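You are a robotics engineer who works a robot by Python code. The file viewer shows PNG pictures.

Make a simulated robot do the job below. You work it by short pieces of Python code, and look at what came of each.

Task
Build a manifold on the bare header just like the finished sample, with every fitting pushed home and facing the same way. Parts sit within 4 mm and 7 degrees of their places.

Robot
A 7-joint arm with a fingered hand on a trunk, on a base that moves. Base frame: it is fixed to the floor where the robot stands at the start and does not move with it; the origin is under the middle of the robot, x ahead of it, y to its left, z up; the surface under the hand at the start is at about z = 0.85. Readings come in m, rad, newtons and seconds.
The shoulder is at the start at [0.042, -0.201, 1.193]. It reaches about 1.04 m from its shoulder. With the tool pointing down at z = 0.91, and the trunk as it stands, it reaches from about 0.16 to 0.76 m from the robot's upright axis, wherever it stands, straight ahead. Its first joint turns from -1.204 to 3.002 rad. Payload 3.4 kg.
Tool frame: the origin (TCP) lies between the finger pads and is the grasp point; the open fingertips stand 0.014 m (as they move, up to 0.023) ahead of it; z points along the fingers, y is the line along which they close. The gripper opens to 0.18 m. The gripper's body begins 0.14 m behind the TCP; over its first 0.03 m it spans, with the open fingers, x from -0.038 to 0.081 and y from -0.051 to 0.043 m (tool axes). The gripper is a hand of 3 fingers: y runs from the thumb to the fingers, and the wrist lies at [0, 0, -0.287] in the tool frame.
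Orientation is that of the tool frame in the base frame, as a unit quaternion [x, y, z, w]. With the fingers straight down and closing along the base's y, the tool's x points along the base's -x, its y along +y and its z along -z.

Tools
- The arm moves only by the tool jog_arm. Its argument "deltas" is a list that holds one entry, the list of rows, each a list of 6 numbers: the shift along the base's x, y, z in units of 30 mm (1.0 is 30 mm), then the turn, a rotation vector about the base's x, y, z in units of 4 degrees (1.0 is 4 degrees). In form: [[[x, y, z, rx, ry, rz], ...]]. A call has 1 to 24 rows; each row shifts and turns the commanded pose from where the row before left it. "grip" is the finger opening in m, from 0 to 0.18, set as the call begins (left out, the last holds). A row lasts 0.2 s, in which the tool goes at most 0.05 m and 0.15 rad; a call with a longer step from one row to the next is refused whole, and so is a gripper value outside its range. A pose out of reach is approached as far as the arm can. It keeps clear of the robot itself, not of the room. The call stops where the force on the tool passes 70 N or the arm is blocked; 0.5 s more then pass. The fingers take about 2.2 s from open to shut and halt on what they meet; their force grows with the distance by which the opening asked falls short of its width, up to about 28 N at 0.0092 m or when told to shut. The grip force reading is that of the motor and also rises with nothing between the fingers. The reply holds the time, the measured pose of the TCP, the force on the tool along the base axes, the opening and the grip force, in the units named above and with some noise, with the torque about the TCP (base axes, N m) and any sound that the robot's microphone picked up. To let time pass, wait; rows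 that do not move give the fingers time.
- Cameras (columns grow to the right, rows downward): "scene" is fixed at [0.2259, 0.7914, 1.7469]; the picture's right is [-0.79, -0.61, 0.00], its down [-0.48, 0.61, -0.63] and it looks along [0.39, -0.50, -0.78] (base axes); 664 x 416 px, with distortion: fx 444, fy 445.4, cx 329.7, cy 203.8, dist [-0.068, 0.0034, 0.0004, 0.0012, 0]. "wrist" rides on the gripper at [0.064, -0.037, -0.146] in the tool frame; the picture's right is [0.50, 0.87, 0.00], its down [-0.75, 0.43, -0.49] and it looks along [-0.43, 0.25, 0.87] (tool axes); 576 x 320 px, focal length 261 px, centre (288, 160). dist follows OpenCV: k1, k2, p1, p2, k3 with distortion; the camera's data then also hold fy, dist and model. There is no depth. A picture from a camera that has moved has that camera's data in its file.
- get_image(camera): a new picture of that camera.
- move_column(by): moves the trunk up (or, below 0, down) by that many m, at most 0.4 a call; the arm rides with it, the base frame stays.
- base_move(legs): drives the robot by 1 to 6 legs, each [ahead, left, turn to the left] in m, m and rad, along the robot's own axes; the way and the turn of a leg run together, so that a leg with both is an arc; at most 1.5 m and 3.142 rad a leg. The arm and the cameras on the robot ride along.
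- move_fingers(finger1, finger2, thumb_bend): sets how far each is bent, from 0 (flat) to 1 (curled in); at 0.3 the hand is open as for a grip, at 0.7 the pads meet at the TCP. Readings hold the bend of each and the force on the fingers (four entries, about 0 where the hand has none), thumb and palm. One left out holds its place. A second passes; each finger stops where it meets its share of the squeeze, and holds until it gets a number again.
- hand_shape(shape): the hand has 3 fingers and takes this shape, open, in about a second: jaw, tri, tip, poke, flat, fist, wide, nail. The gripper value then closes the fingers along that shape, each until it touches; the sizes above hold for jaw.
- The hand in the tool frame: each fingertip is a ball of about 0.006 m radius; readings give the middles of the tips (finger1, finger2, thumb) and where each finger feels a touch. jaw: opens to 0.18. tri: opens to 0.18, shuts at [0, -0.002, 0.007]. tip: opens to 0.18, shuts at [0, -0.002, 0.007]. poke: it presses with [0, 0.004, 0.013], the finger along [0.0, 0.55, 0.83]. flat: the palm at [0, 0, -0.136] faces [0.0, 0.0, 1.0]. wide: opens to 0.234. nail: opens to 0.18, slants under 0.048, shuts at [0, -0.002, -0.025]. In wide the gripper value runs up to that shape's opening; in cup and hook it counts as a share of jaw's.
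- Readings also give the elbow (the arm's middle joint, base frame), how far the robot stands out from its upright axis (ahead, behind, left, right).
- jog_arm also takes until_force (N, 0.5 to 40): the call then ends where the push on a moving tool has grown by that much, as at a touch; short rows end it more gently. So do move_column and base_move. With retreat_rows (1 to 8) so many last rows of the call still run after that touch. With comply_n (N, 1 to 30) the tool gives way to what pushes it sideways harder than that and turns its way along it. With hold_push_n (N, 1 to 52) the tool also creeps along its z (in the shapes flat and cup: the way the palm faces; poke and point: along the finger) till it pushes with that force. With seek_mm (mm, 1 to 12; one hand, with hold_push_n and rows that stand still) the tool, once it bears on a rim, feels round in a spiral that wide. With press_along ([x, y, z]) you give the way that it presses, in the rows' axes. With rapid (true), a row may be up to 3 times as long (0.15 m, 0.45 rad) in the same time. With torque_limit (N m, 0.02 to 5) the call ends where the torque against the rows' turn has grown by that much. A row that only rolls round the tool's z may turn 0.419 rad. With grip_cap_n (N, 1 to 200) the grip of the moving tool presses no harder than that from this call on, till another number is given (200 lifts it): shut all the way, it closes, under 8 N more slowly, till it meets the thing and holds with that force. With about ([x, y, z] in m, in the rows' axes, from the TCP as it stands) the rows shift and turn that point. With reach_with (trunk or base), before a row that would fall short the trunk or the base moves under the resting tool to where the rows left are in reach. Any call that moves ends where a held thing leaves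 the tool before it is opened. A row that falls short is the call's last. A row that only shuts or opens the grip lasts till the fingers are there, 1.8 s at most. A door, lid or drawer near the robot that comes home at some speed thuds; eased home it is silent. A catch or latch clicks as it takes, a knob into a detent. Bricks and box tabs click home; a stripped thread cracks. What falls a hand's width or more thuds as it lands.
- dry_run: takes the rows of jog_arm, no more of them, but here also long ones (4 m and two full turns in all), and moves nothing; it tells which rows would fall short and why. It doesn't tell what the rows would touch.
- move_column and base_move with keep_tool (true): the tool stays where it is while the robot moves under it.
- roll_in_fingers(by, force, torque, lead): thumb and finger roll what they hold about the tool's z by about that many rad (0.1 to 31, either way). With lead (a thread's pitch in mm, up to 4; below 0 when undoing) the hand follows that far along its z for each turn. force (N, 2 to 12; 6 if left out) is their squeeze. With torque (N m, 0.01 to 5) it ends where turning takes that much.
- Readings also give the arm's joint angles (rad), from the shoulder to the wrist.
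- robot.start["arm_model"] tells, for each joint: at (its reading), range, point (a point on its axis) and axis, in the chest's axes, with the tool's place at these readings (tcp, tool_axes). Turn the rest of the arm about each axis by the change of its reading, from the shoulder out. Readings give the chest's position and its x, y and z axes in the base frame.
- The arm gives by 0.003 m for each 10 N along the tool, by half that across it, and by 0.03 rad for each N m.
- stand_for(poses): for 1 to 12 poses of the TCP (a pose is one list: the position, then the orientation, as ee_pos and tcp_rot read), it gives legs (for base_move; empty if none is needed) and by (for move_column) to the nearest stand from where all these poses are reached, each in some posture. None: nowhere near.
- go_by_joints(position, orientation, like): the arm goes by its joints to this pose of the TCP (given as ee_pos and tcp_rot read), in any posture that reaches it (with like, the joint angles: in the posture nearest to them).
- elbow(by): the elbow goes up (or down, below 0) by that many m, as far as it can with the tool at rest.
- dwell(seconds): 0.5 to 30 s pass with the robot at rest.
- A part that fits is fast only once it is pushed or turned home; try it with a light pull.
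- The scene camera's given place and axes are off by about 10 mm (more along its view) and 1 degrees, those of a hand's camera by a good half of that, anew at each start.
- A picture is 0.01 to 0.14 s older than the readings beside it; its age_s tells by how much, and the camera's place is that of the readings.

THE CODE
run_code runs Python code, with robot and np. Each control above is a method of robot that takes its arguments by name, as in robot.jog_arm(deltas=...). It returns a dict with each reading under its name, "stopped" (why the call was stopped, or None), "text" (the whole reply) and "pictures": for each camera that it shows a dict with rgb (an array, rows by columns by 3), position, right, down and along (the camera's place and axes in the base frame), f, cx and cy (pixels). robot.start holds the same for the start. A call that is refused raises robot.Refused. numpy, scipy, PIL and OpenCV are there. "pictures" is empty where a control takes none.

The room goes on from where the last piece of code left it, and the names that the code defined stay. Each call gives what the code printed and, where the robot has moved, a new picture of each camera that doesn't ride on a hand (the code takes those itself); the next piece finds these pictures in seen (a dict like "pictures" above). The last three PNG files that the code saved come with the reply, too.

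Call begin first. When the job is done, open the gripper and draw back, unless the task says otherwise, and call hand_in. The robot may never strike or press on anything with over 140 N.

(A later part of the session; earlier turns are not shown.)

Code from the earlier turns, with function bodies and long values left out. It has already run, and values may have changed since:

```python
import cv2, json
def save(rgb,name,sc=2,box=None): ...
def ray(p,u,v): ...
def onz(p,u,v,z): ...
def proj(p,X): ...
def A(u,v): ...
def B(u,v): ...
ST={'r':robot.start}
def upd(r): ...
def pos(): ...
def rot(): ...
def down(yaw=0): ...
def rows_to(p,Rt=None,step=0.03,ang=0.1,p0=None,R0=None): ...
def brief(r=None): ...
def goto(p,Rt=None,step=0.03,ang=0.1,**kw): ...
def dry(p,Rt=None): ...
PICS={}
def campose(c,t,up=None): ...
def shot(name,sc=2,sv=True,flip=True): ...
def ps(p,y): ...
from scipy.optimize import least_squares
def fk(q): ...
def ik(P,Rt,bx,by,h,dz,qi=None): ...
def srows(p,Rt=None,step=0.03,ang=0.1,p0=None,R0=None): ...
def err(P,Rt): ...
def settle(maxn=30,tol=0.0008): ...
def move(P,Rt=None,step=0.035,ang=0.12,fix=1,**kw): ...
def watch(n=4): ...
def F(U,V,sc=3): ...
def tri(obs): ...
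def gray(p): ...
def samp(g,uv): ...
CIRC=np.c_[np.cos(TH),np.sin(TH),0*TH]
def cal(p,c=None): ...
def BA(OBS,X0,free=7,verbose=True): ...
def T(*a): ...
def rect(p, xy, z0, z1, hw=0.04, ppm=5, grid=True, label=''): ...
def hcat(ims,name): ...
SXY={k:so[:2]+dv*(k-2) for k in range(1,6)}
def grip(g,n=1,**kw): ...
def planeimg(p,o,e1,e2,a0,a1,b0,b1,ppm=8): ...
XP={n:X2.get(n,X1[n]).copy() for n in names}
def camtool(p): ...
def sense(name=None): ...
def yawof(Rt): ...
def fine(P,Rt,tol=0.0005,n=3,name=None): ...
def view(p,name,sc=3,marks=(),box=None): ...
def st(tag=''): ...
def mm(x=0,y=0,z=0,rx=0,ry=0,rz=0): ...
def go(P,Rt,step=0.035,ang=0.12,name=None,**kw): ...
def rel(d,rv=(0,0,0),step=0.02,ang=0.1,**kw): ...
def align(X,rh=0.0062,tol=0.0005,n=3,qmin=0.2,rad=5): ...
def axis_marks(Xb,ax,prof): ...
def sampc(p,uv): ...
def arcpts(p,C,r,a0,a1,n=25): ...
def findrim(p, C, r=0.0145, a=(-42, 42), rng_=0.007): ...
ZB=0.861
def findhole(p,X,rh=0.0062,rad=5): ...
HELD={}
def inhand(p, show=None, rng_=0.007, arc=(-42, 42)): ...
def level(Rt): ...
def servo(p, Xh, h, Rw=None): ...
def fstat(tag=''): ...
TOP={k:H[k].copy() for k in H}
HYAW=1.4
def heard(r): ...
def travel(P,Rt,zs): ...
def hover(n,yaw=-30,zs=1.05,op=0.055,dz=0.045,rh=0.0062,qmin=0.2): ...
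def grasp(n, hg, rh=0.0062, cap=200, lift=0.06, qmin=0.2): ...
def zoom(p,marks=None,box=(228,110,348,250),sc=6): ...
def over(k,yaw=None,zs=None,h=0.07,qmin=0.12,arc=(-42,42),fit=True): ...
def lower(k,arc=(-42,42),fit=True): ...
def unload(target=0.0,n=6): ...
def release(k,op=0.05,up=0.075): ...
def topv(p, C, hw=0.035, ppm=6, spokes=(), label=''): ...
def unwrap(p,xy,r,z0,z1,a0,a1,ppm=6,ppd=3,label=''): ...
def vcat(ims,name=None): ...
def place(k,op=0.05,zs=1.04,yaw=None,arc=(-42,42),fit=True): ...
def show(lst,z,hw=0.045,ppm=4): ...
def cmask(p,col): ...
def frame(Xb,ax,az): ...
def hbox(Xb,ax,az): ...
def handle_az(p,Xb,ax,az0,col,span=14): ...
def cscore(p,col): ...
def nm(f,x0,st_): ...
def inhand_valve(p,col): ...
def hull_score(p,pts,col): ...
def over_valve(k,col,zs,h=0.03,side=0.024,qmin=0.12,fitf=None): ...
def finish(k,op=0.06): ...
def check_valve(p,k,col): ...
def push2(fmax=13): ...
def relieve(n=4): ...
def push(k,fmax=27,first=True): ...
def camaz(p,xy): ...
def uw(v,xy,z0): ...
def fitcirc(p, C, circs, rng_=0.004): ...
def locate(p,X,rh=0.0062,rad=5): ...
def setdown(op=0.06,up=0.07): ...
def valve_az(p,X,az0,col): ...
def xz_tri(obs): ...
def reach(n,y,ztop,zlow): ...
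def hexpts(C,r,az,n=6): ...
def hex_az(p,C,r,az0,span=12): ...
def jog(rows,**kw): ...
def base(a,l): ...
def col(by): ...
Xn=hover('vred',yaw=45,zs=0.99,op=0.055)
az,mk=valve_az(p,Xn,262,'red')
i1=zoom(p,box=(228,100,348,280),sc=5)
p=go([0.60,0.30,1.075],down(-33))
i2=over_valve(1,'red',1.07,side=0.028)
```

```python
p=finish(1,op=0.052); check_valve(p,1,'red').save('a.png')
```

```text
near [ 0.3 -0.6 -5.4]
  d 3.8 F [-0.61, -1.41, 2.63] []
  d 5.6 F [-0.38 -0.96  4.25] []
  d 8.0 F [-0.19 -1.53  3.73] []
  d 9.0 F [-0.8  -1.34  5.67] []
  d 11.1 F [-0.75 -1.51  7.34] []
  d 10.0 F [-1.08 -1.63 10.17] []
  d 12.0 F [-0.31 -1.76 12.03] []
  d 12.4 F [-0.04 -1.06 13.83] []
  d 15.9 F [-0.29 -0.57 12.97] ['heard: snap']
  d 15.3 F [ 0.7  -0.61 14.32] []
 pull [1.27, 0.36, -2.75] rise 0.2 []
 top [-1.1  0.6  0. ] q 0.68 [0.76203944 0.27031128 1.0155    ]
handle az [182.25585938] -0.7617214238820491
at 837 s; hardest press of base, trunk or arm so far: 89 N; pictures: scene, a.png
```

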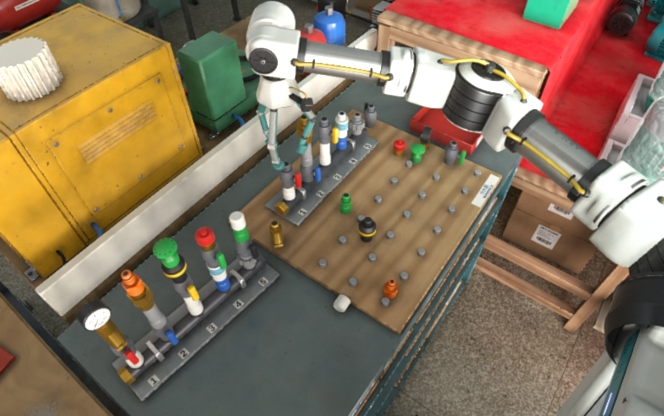

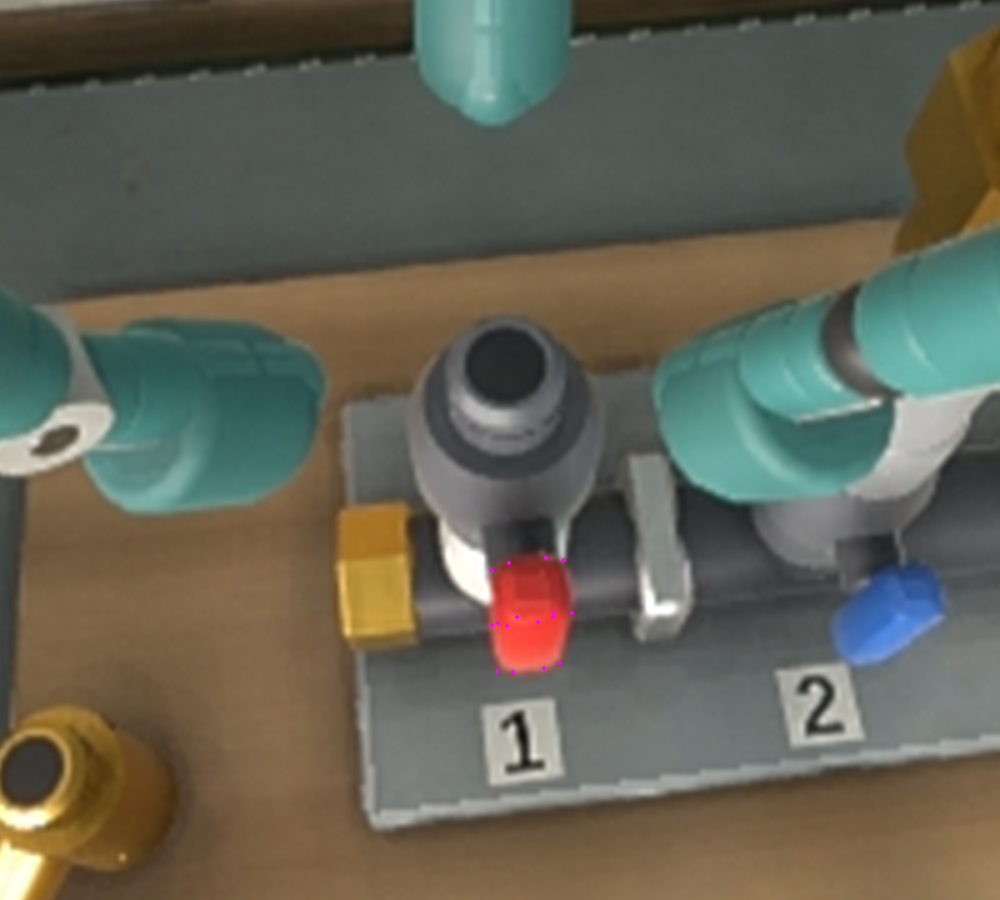

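```python
rel([-0.01,0.03,0.02]); 
Xn=hover('Y',yaw=-74,zs=1.06,op=0.046)
p=sense('hY'); print(ST['r']['joint angles'])
hcat([view(p,None,5,[],(168,110,408,290)),topv(p,np.r_[Xn[:2],0.882],hw=0.05,ppm=7,spokes=range(110,171,10))],'a.png')
```

```text
align [-0.2  2.4] q 0.81
 align [-0.3  0.9] q 0.82
 align [-0.2 -0.4] q 0.83
Y moved by [1.3 2.5 0. ]
[1.515, 0.349, -1.435, 1.236, 1.456, -1.651, 0.595]
at 844 s; hardest press of base, trunk or arm so far: 89 N; pictures: scene, a.png
```

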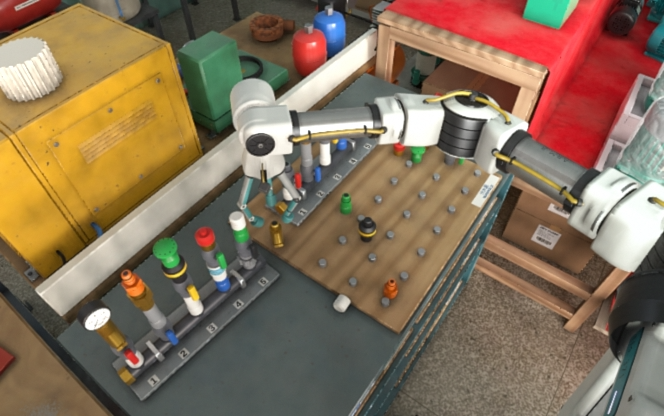

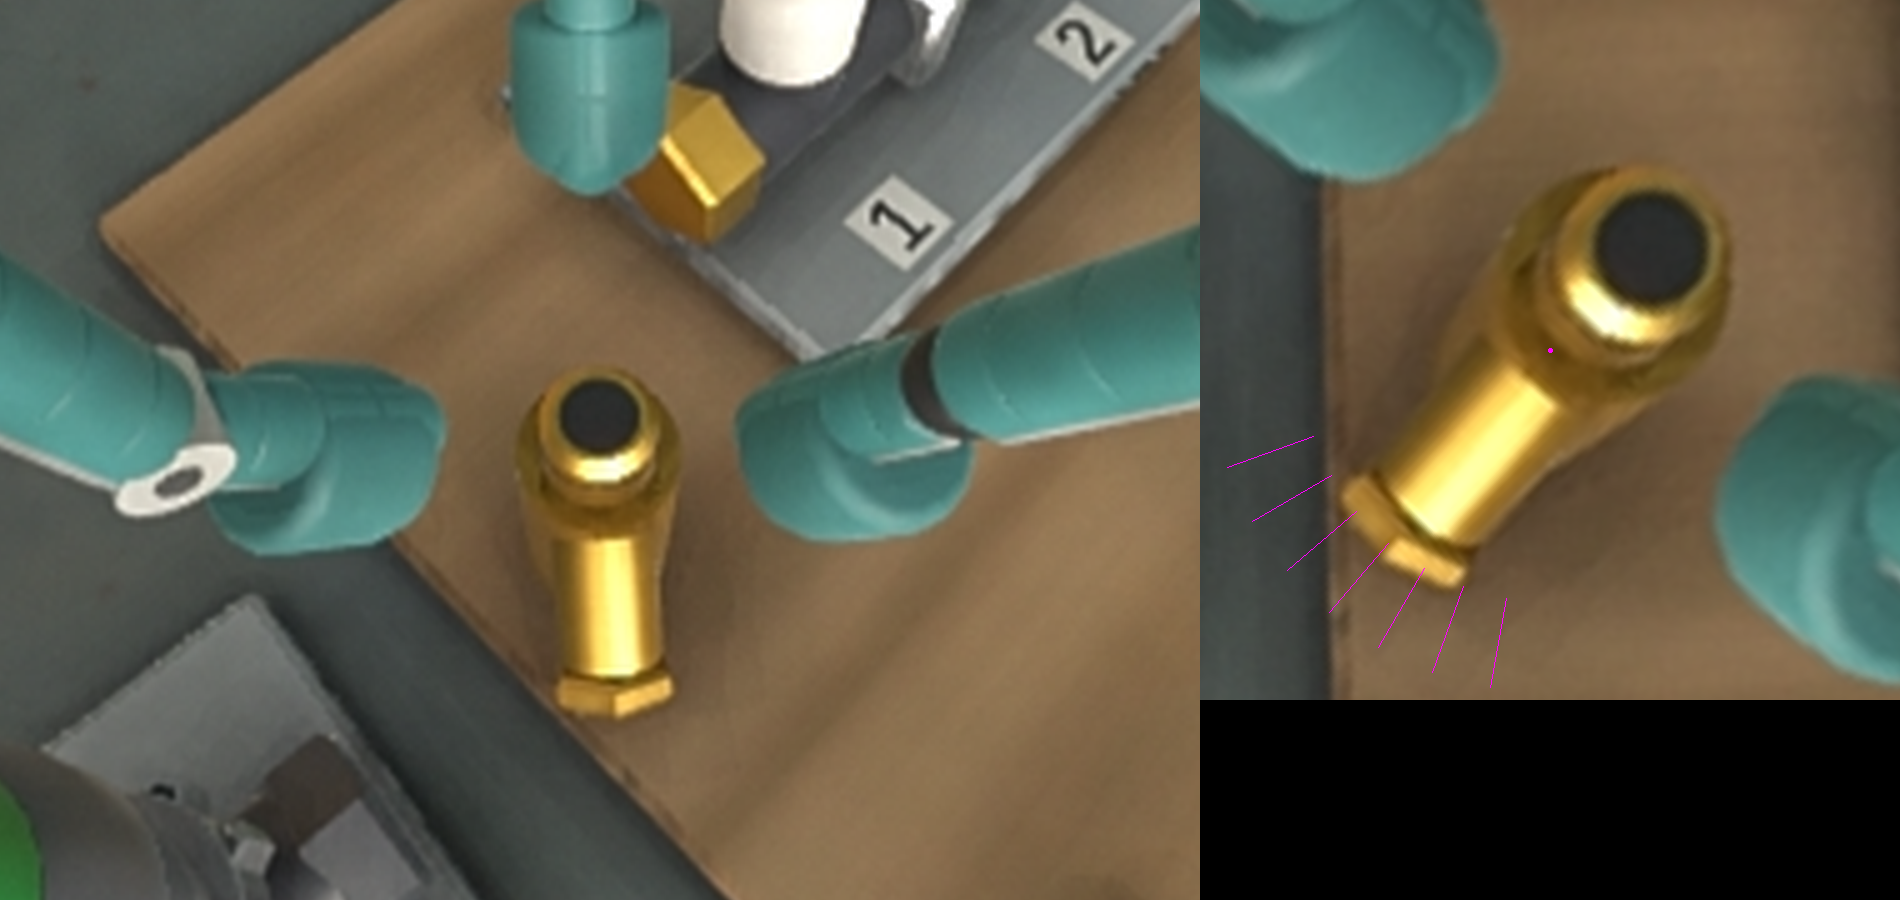

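```python
Ys=T(('s1',549,405,3),('s2',729,503,3)); d=Ys[:2]-SXY[1]; print(Ys,np.linalg.norm(d),np.degrees(np.arctan2(d[1],d[0])))
for v,U,V in (('s1',549,405),('s2',729,503)):
    o,dd=ray(cal(PICS[v]),*F(U,V)); 
    t=np.linspace(0.2,0.45,2000); Q=o+t[:,None]*dd; rr=np.linalg.norm(Q[:,:2]-SXY[1],axis=1); i=np.argmax(rr<0.034); print(v,Q[i],np.degrees(np.arctan2(*(Q[i,:2]-SXY[1])[::-1])))
p=grasp('Y',0.043); p0=cal(PICS['pre_Y'])
hcat([zoom(p0,[],box=(228,90,348,280),sc=6),zoom(p,[],box=(228,90,348,280),sc=6)],'a.png')
```

```text
[0.69972067 0.77373726 1.01788566] 0.03219459007109609 173.4839036653807
s1 [0.69790085 0.77290243 1.01866895] 175.23384572372538
s2 [0.69787687 0.77344214 1.01855666] 174.33072991970076
 down [-0.5  0.3 20.4] q 0.81 tcp z 0.9107 0.9112
 grip 0.0266 [17.6, 18.2, 0.0, 0.1, 19.1, 0.0] [[0.0109, 0.0074, 0.0061], [-0.0137, 0.0078, 0.0071], [-0.0004, -0.0142, 0.0058]] [-0.18, -0.05, -0.14]
 lifted [716.6 372.9 970.8] F [0.4, 0.3, -2.0] T [0.0, 0.01, 0.01] op 0.0266 None []
at 852 s; hardest press of base, trunk or arm so far: 89 N; pictures: scene, a.png
```

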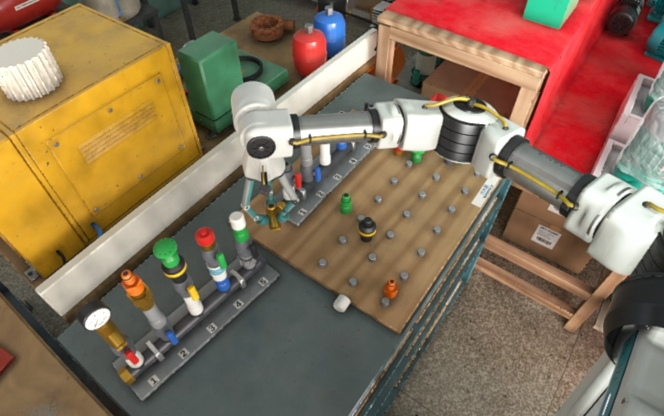

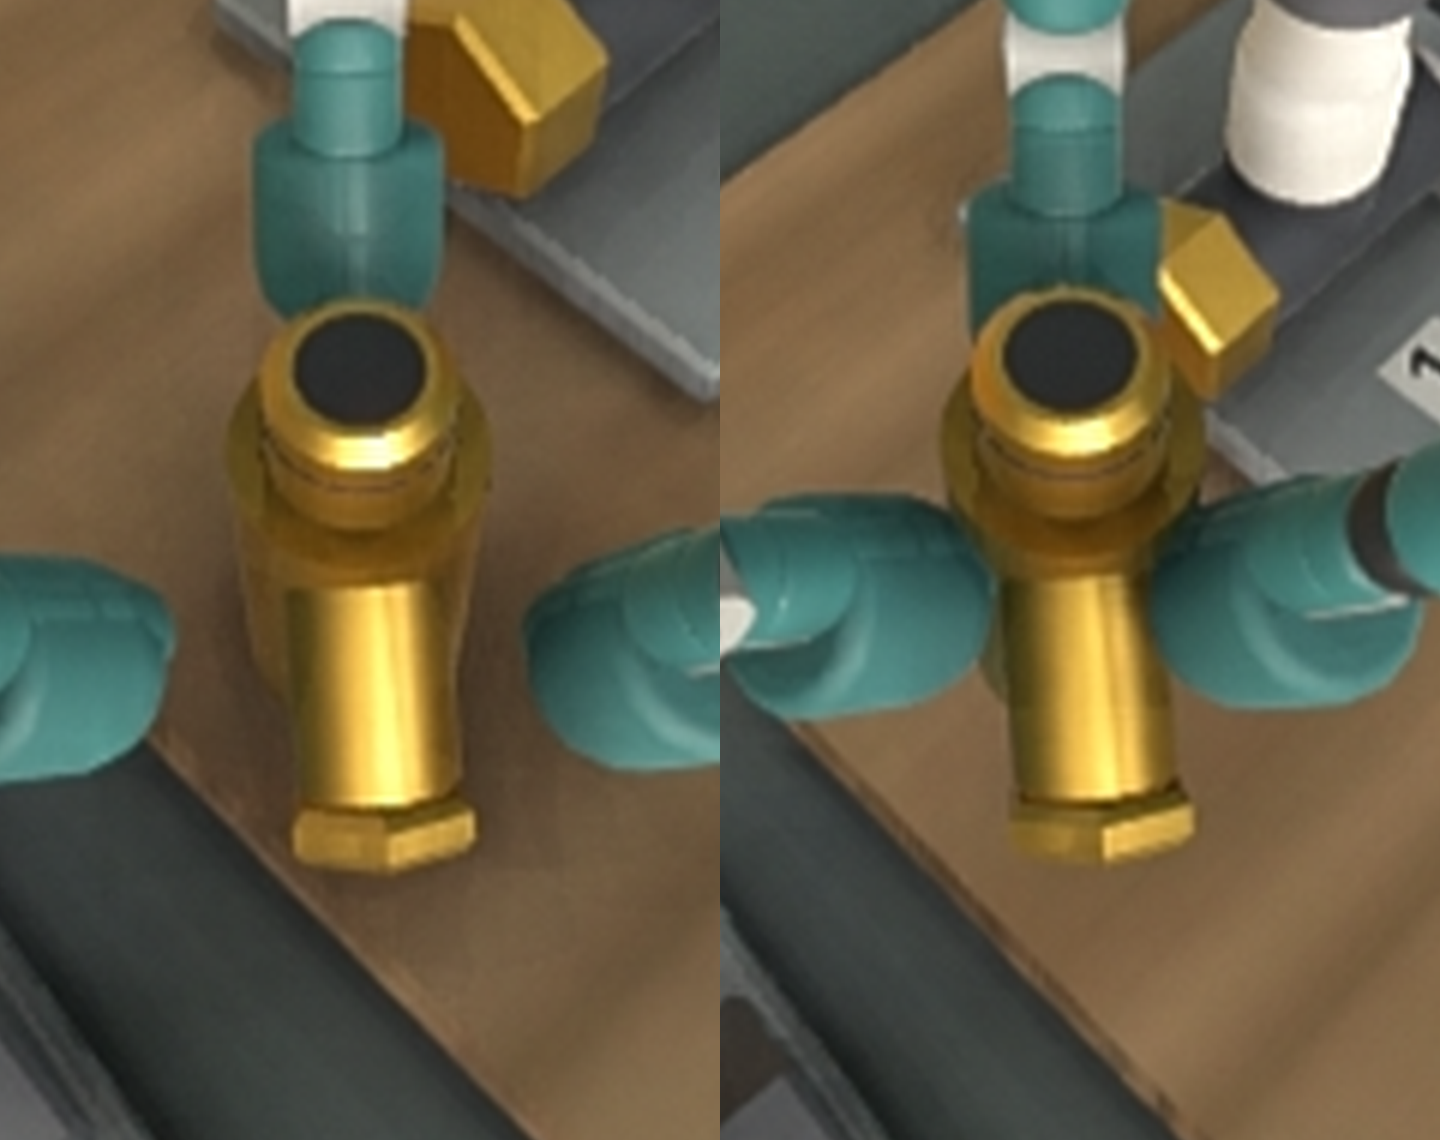

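```python
def gmag(p,sc=4):
    a=cv2.resize(np.sqrt(p['rgb'].astype(np.float32)),None,fx=sc,fy=sc,interpolation=cv2.INTER_CUBIC); a=cv2.GaussianBlur(a,(0,0),2)
    return np.sqrt(np.sqrt((cv2.Sobel(a,cv2.CV_32F,1,0)**2+cv2.Sobel(a,cv2.CV_32F,0,1)**2).sum(2)))
def track(p0,p1,uv,hw,hh,rng_=7):
    g0,g1=gmag(p0),gmag(p1); u,v=np.round(np.array(uv)*4).astype(int)
    t=g0[v-hh*4:v+hh*4,u-hw*4:u+hw*4]; s_=g1[v-(hh+rng_)*4:v+(hh+rng_)*4,u-(hw+rng_)*4:u+(hw+rng_)*4]
    m=cv2.matchTemplate(s_,t,cv2.TM_CCOEFF_NORMED); j,i=np.unravel_index(m.argmax(),m.shape)
    return np.array(uv)+np.array([i,j])/4-rng_,m.max()
uvY=np.array(F(228+386/6,90+848/6,1))
Xt0,_=locate(p0,XP['Y']); o,dd=ray(p0,*uvY); Q=o+dd*((ZB+0.030-o[2])/dd[2]); d=Q-Xt0
YP=dict(r=np.linalg.norm(d[:2]),h=0.030,az=np.degrees(np.arctan2(d[1],d[0])),p0=p0,b0=p0['tcprot'].inv().apply(np.r_[Xt0[:2],ZB]-p0['tcp'])); print({k:v for k,v in YP.items() if k!='p0'})
HELD['daz']=YP['az']-yawof(p0['tcprot'])
def inhand_Y(p,col=None):
    Rt=p['tcprot']; P=p['tcp']
    Xt,q=locate(p,P+Rt.apply(HELD['t']),0.0062,8); HELD['t']=Rt.inv().apply(Xt-P)
    uv,m=track(YP['p0'],p,uvY,17,9)
    bp=np.r_[0.5*YP['b0'][:2]+0.5*HELD['t'][:2],HELD['t'][2]+HELD['L']]
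    def pose(x):
        Xb=P+Rt.apply(bp+np.r_[x[:2]/1000,0]); ax=(Xt-Xb)/np.linalg.norm(Xt-Xb); return Xb,ax,Xb+frame(Xb,ax,x[2])@[YP['r'],0,YP['h']]
    s_=least_squares(lambda x:np.r_[(proj(p,pose(x)[2])[0]-uv)/0.4,x[:2]/1.0],[0,0,yawof(Rt)+HELD['daz']])
    Xb,ax,Q=pose(s_.x); HELD['b']=Rt.inv().apply(Xb-P); HELD['daz']=s_.x[2]-yawof(Rt); HELD['marks']=[Xt+CIRC*0.0066,Q]
    print(' inhand t',(HELD['t']*1000).round(1),'b',(HELD['b']*1000).round(1),'world tilt',np.degrees(ax[:2]).round(1),'az %.1f daz %.1f'%(s_.x[2],HELD['daz']),'q %.2f %.2f'%(q,m))
    return Xt,Xb,ax
inhand_Y(p)
rel([0,0,0.15]); 
i2=over_valve(1,None,1.12,side=0.028,fitf=inhand_Y)
hcat([i2,zoom(HELD['p'],box=(228,100,348,280),sc=5)],'a.png')
```

```text
{'r': np.float64(0.03664870245991984), 'h': 0.03, 'az': np.float64(140.90715839344455), 'b0': array([-0.00083084, -0.00073707,  0.04967086])}
 inhand t [ -2.4   1.  -20. ] b [-0.7 -0.5 50. ] world tilt [ 1.6 -0.7] az 141.0 daz 214.9 q 0.84 0.83
 inhand t [ -2.5   0.5 -20. ] b [-0.7 -0.8 50. ] world tilt [2.  0.1] az 180.8 daz 214.6 q 0.80 0.41
 port [-1.2  1.2  0. ] q 0.67
 inhand t [ -2.7   0.1 -20. ] b [-0.6 -1.1 50. ] world tilt [ 0.2 -0.4] az 181.3 daz 214.6 q 0.79 0.39
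 rel [  1.9  -0.4 -30.7]
at 859 s; hardest press of base, trunk or arm so far: 89 N; pictures: scene, a.png
```

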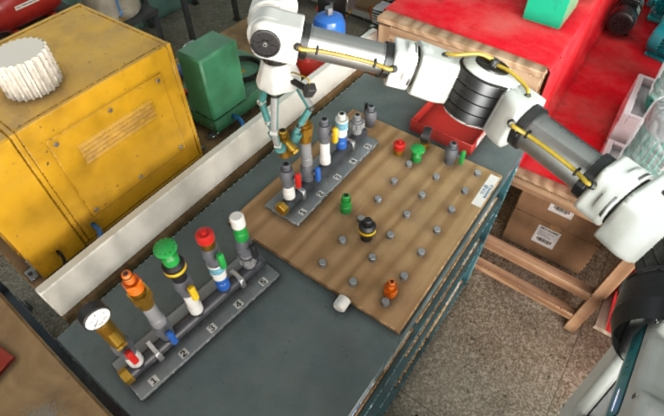

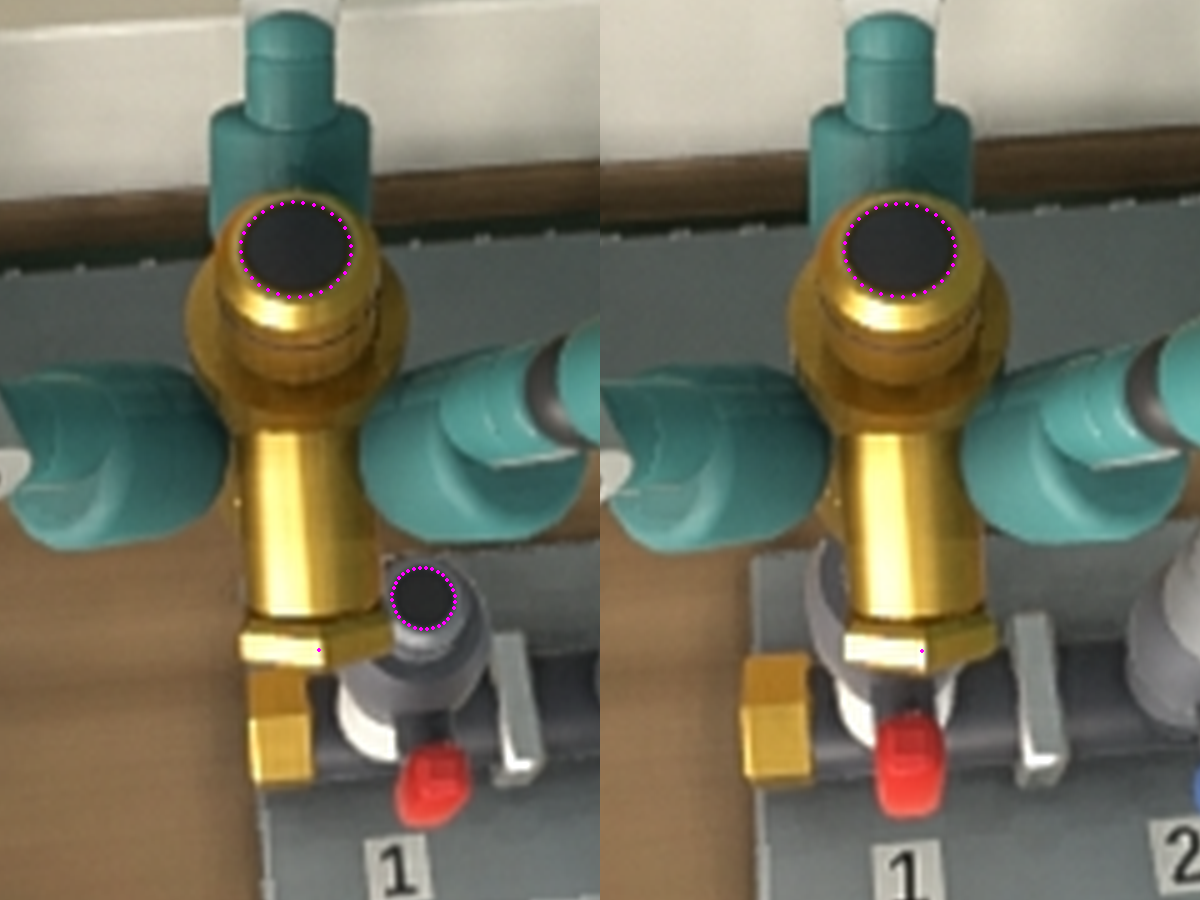

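```python
HELD['daz']+=1.0; HELD['Rw']=down(180+HYAW-HELD['daz'])
p=finish(1,op=0.048)
hcat([zoom(p,[],box=(188,120,388,300),sc=5),topv(p,TOP[1]-[0,0,0.04],hw=0.05,ppm=8,spokes=[171.4,181.4,191.4])],'a.png')
```

```text
near [-0.3 -0.3 -4.2]
  d 6.6 F [-0.94, 0.71, -1.29] []
  d 7.2 F [-0.69  0.59 -0.82] []
  d 10.8 F [-0.38  0.94 -1.22] []
  d 11.1 F [-0.68  0.04 -1.11] []
  d 14.5 F [-0.99  0.13 -0.55] []
  d 14.8 F [-0.65  0.91  2.11] []
  d 13.4 F [-1.31  0.56  6.3 ] ['heard: snap']
  d 13.6 F [-1.81  0.71  7.84] []
  d 13.8 F [-0.42 -0.32 11.03] []
 pull [-0.64, 0.69, -3.39] rise 0.4 []
 top [-0.6 -1.4  0. ] q 0.78 [0.76203944 0.27031128 1.0705    ]
at 884 s; hardest press of base, trunk or arm so far: 89 N; pictures: scene, a.png
```

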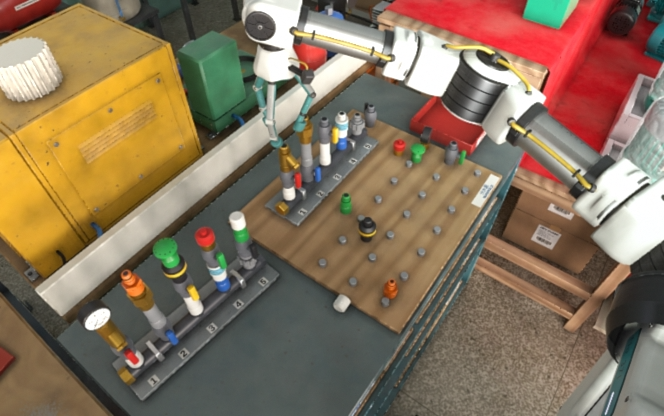

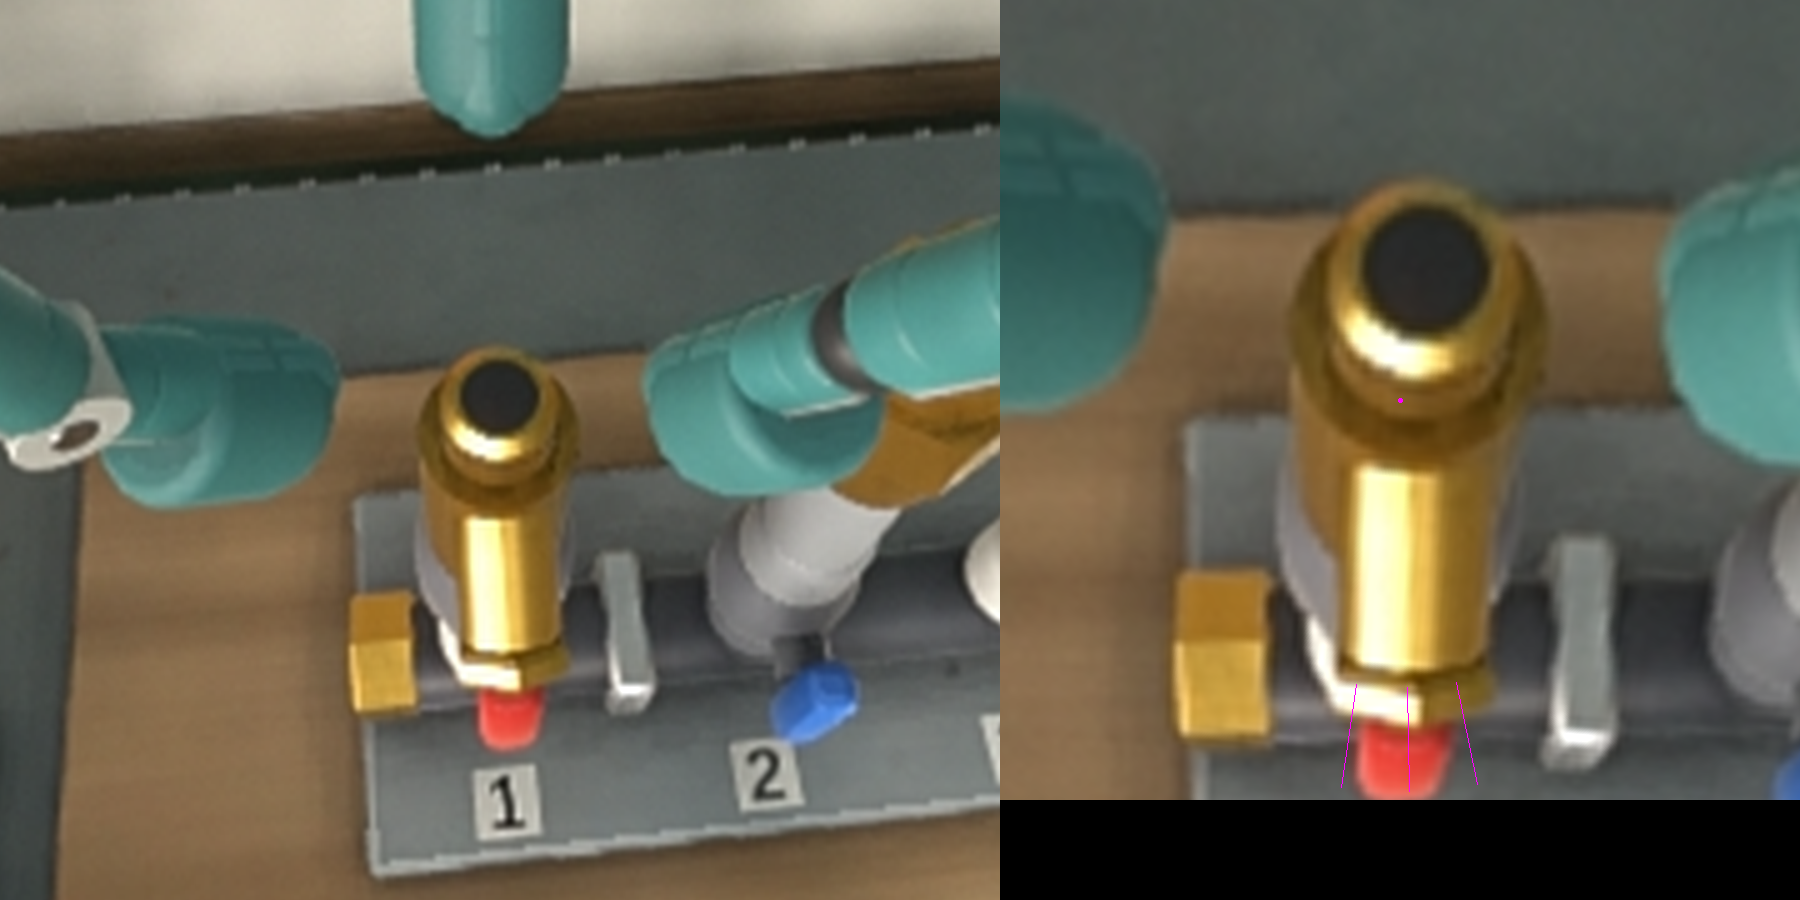

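```python
rel([-0.04,0.0,0.025]); grip(0.12)
p=go([0.60,0.1,1.14],down(-30)); p=go([0.56,-0.09,1.01],down(-30),name='g1'); view(p,'g1',3)
print(dry([0.60,-0.09,1.01],down(-100)).split('\n')[0]); p=go([0.60,-0.06,1.01],down(-100),name='g2'); view(p,'g2',3); print(ST['r']['joint angles'])
```

```text
every row is in reach
[1.627, 1.138, -1.51, 1.449, 1.567, -1.656, 0.485]
at 899 s; hardest press of base, trunk or arm so far: 89 N; pictures: scene, g1.png, g2.png
```

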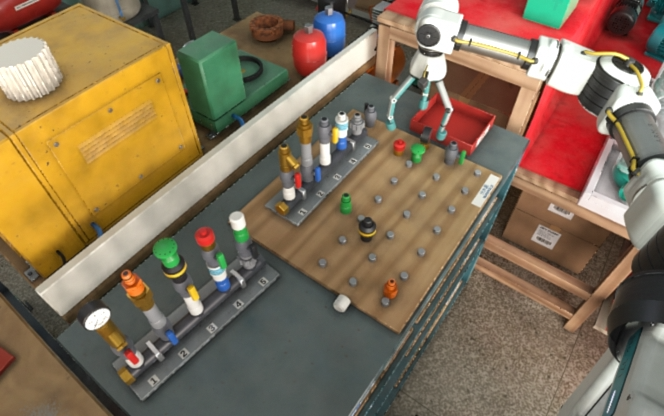

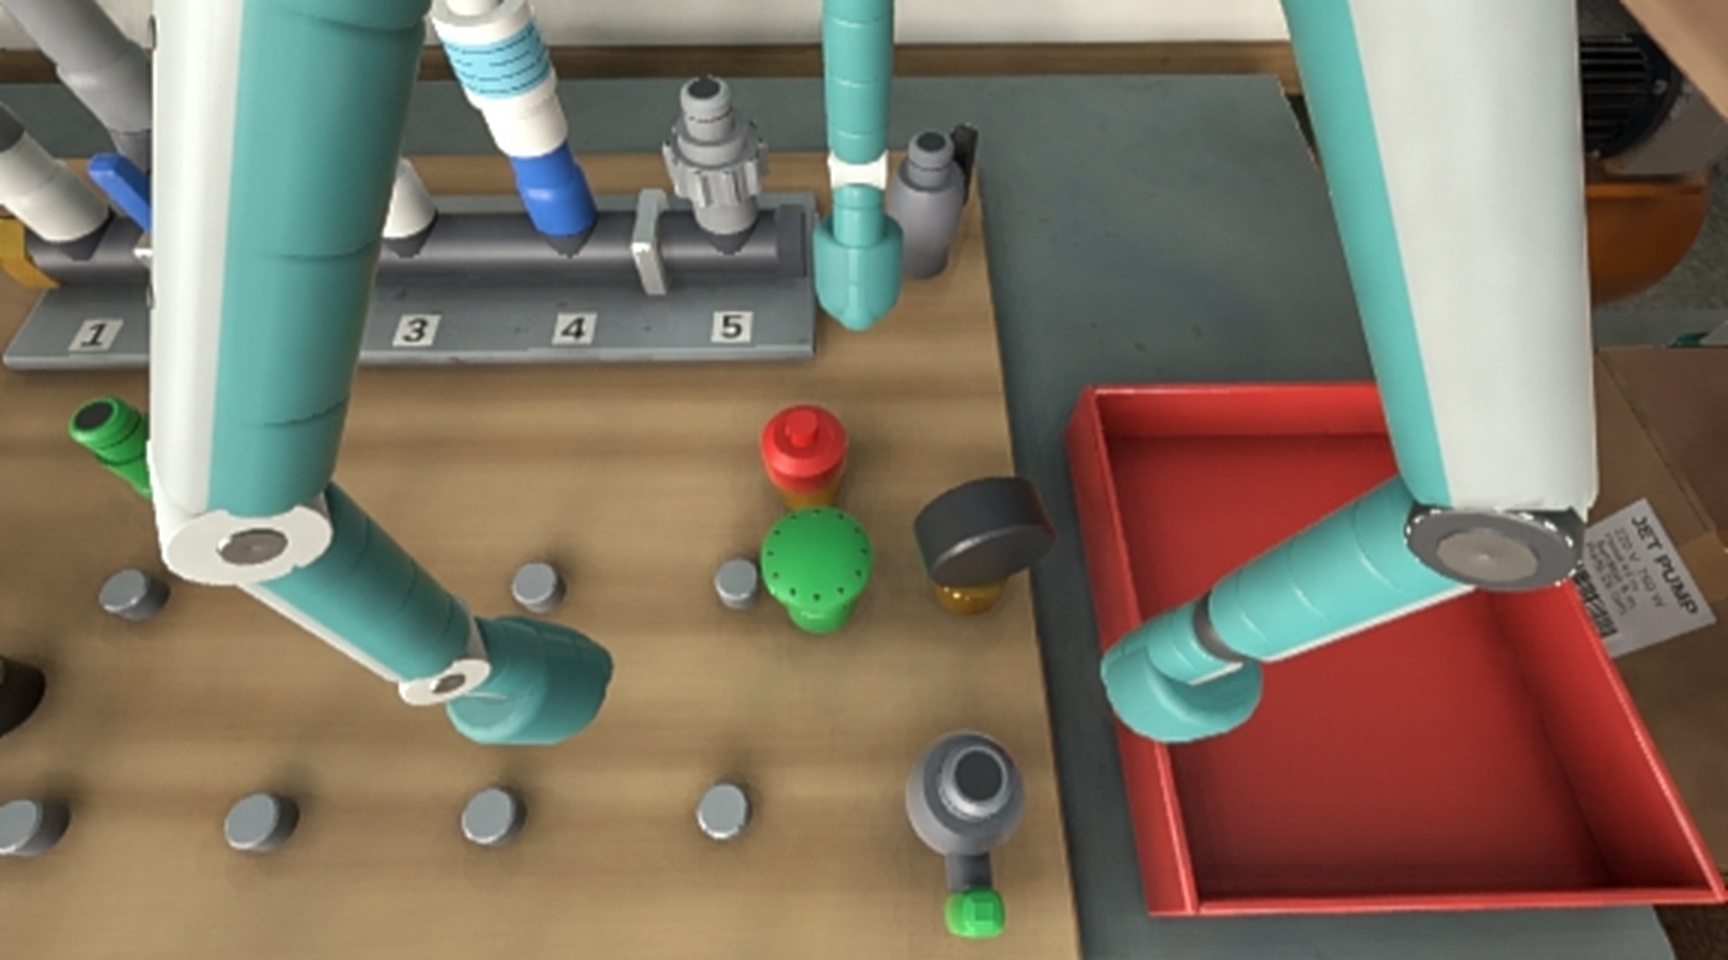

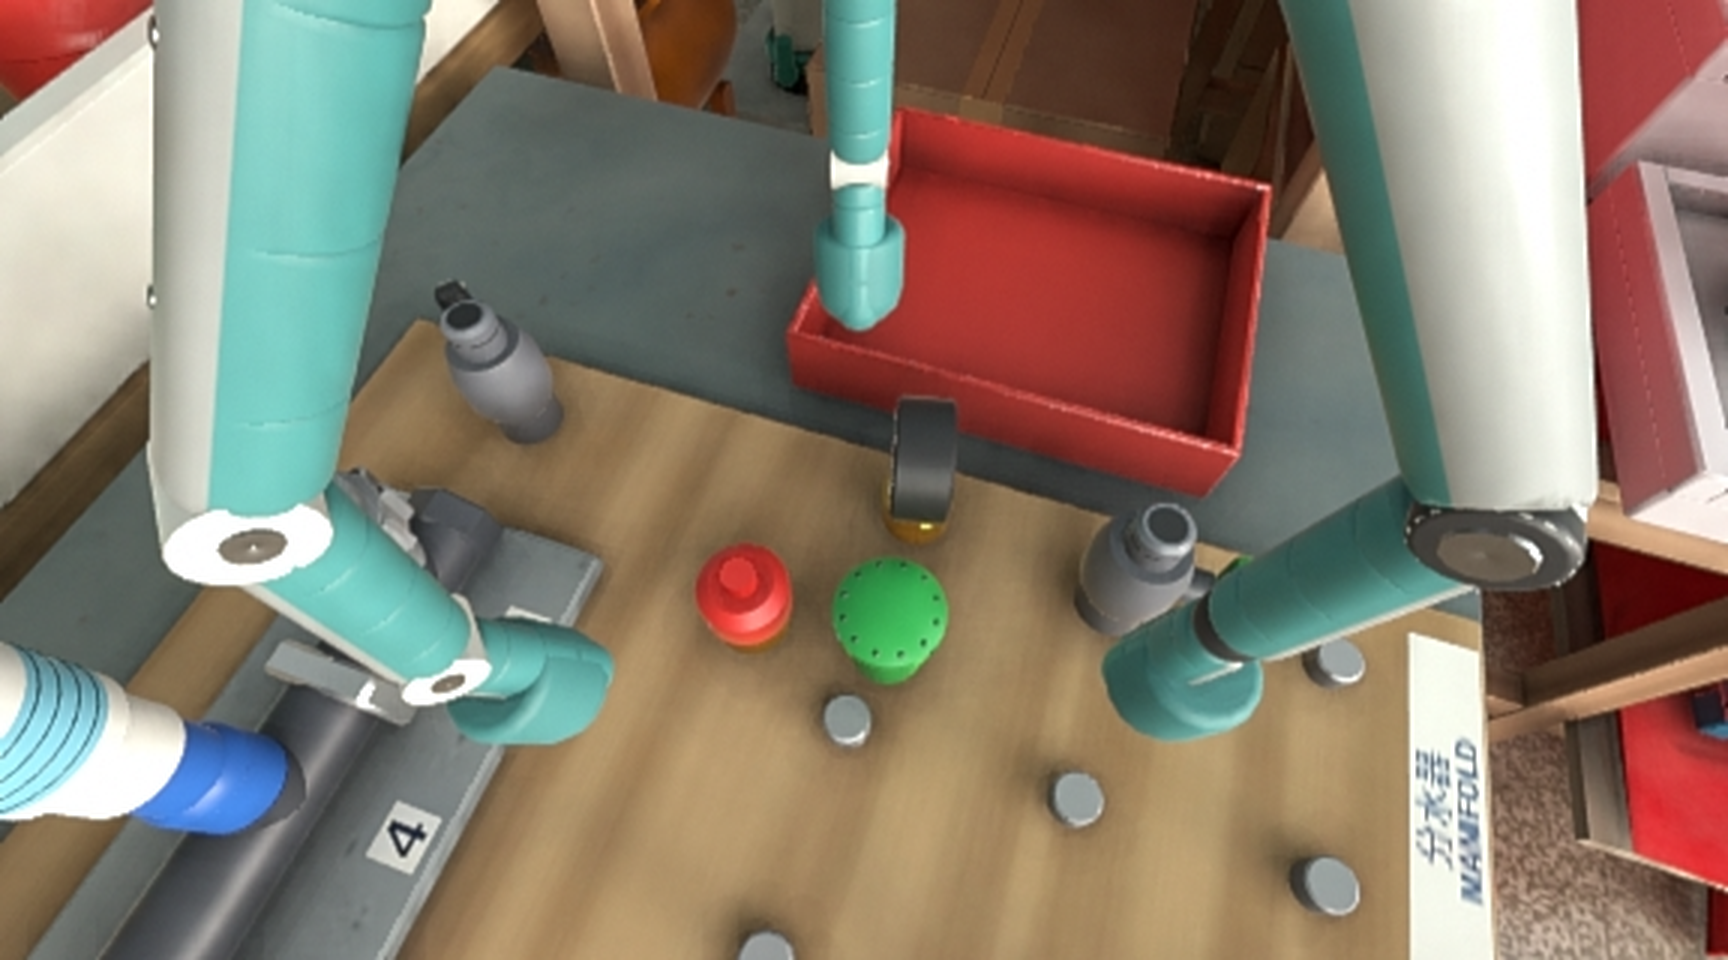

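```python
XP['rose']=T(('g1',817,555,3),('g2',891,607,3),('b3',917,478,3)); XP['vent']=T(('g1',803,424,3),('g2',739,572,3),('b3',902,376,3)); print(XP['rose'],XP['vent'])
GA=dict(R=0.0235,t=0.010,h=0.045)
def gpts(Xb,ax,az,n=24):
    M=frame(Xb,ax,az); a=np.linspace(0,2*np.pi,n,endpoint=False)
    return Xb+np.array([[s*GA['t'],GA['R']*np.cos(t),GA['h']+GA['R']*np.sin(t)] for s in(-1,1) for t in a])@M.T
vs=['g1','g2','b3','b4','c3']; cams=[cal(PICS[v]) for v in vs]
X=T(('g1',985,530,3),('g2',925,457,3)); print(X)
def f(x):
    GA.update(R=x[3]/1000,t=x[4]/1000,h=x[5]/1000)
    return -np.mean([hull_score(p,gpts(np.r_[x[:2]/1000,ZB],[0,0,1],x[2]),None) for p in cams])
s_=nm(f,[X[0]*1000,X[1]*1000,14,23.5,10,(X[2]-ZB)*1000],[1,1,3,.5,.5,1]); s_=nm(f,s_.x,[1,1,3,.5,.5,1]); print(s_.x,s_.fun); f(s_.x)
XP['gauge']=np.r_[s_.x[:2]/1000,ZB+GA['h']+GA['R']]; GAZ=s_.x[2]
ims=[]
for p in cams[:3]:
    c=proj(p,XP['gauge']-[0,0,0.025])[0]; U,V=576-c[0],320-c[1]; ims.append(view(p,None,7,[gpts(np.r_[XP['gauge'][:2],ZB],[0,0,1],GAZ)],(U-40,V-40,U+40,V+40)))
hcat(ims,'a.png')
p=go([0.58,0.02,1.08],down(-30)); grip(0.055)
base(0.04,-0.21); print(ST['r']['chest position']); reach('vblack',-2,1.08,0.9)
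```

```text
[ 0.59385998 -0.07590761  0.90579385] [ 0.64779282 -0.06953063  0.9087302 ]
[ 0.60105009 -0.13549106  0.91003871]
[ 600.4643601  -135.24388389   13.00454683   22.75000764    9.86638291
   46.74748861] -0.5919699236378667
base [0.0526, 0.2613, -0.0] None
2
[0.0612, 0.2551, 1.2773]
vblack every row is in reach
at 911 s; hardest press of base, trunk or arm so far: 89 N; pictures: scene, a.png
```

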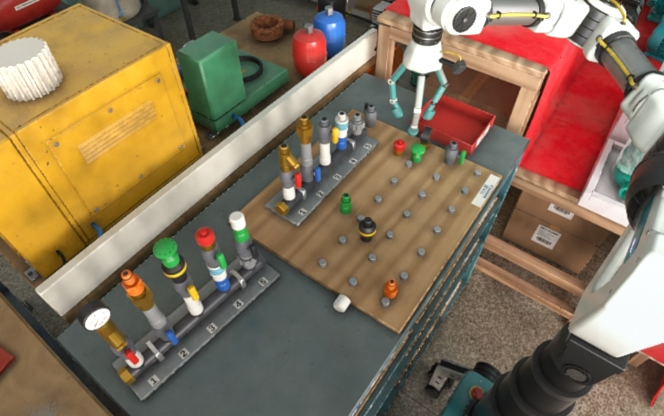

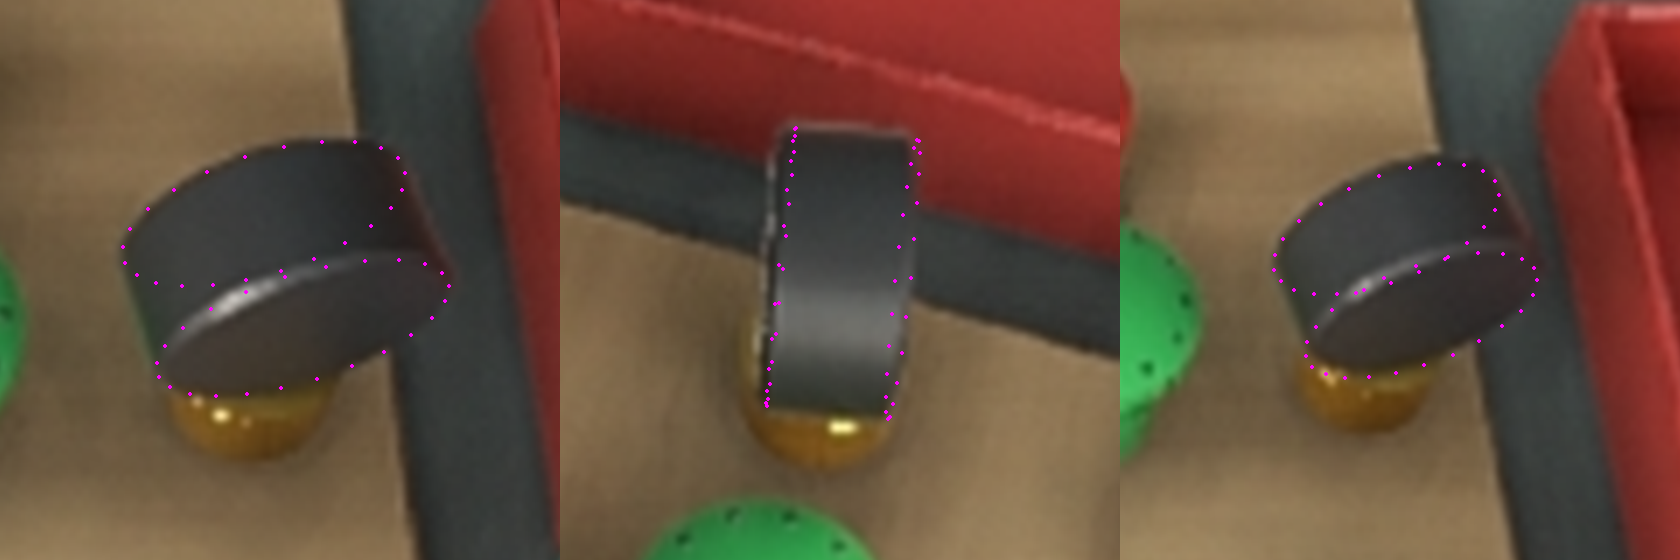

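```python
p=go([0.70,-0.13,1.05],down(40)); print(ST['r']['joint angles'])
print(dry([0.783,-0.124,0.99],down(110)).split('\n')[0])
Xn=hover('vblack',yaw=110,zs=1.03,op=0.052)
p=sense('hv'); az,mk=valve_az(p,Xn,-32,'black'); print(ST['r']['joint angles'],ST['r']['chest position'])
view(p,'a',5,mk,(168,110,408,290))
```

```text
[1.602, 0.894, -1.414, 1.433, 1.546, -1.728, -1.74]
would fall short: row 5 (row 5: joint 7 at its end (1 is at the shoulder); short by 0.012 m and 0.14 rad; another posture of the arm reaches the last pose; with reach_with the robot looks for a place from which the rows are in reach)
Traceback (most recent call last):
  File "code87", line 4, in <module>
    Xn=hover('vblack',yaw=110,zs=1.03,op=0.052)
  File "code35", line 21, in hover
    p=travel(np.r_[(X-Rt.apply(GOFF))[:2],X[2]+dz],Rt,zs)
  File "code35", line 13, in travel
    if not d.startswith('every'): raise RuntimeError(d)
                                  ^^^^^^^^^^^^^^^^^^^^^
RuntimeError: would fall short: row 5 (row 5: joint 7 at its end (1 is at the shoulder); short by 0.011 m and 0.157 rad; another posture of the arm reaches the last pose; with reach_with the robot looks for a place from which the rows are in reach)
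at 916 s; hardest press of base, trunk or arm so far: 89 N; pictures: scene
```

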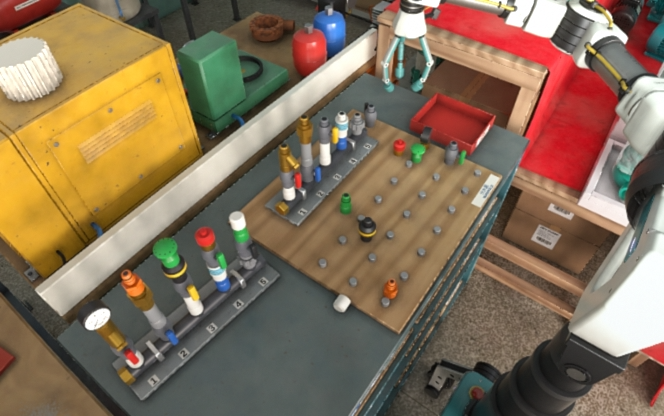

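```python
Xn=hover('vblack',yaw=-2,zs=1.03,op=0.052)
p=sense('hv'); az,mk=valve_az(p,Xn,-32,'black'); i1=view(p,None,4,mk,(188,110,388,290)); i1.save('a.png')
assert abs(az+32)<12
p=grasp('vblack',0.036); i2=zoom(p,[],box=(208,90,368,250),sc=5); hcat([i1,i2],'a.png')
```

```text
align [1.8 2.2] q 0.71
 align [0.2 0.7] q 0.65
 align [-0.9 -0.4] q 0.65
vblack moved by [-0.7  3.1  0. ]
 handle az -33.9 q 0.62
 down [ 0.9  0.2 25.7] q 0.65 tcp z 0.9049 0.9038
 grip 0.0306 [19.5, 20.3, 0.1, 0.0, 21.2, 0.0] [[0.0144, 0.0092, 0.0078], [-0.0172, 0.0109, 0.0068], [-0.0009, -0.0156, 0.0053]] [0.02, -0.21, 0.29]
 lifted [ 784.2 -121.3  963. ] F [-0.2, 1.2, 0.3] T [0.02, -0.01, -0.01] op 0.031 None []
at 931 s; hardest press of base, trunk or arm so far: 89 N; pictures: scene, a.png
```

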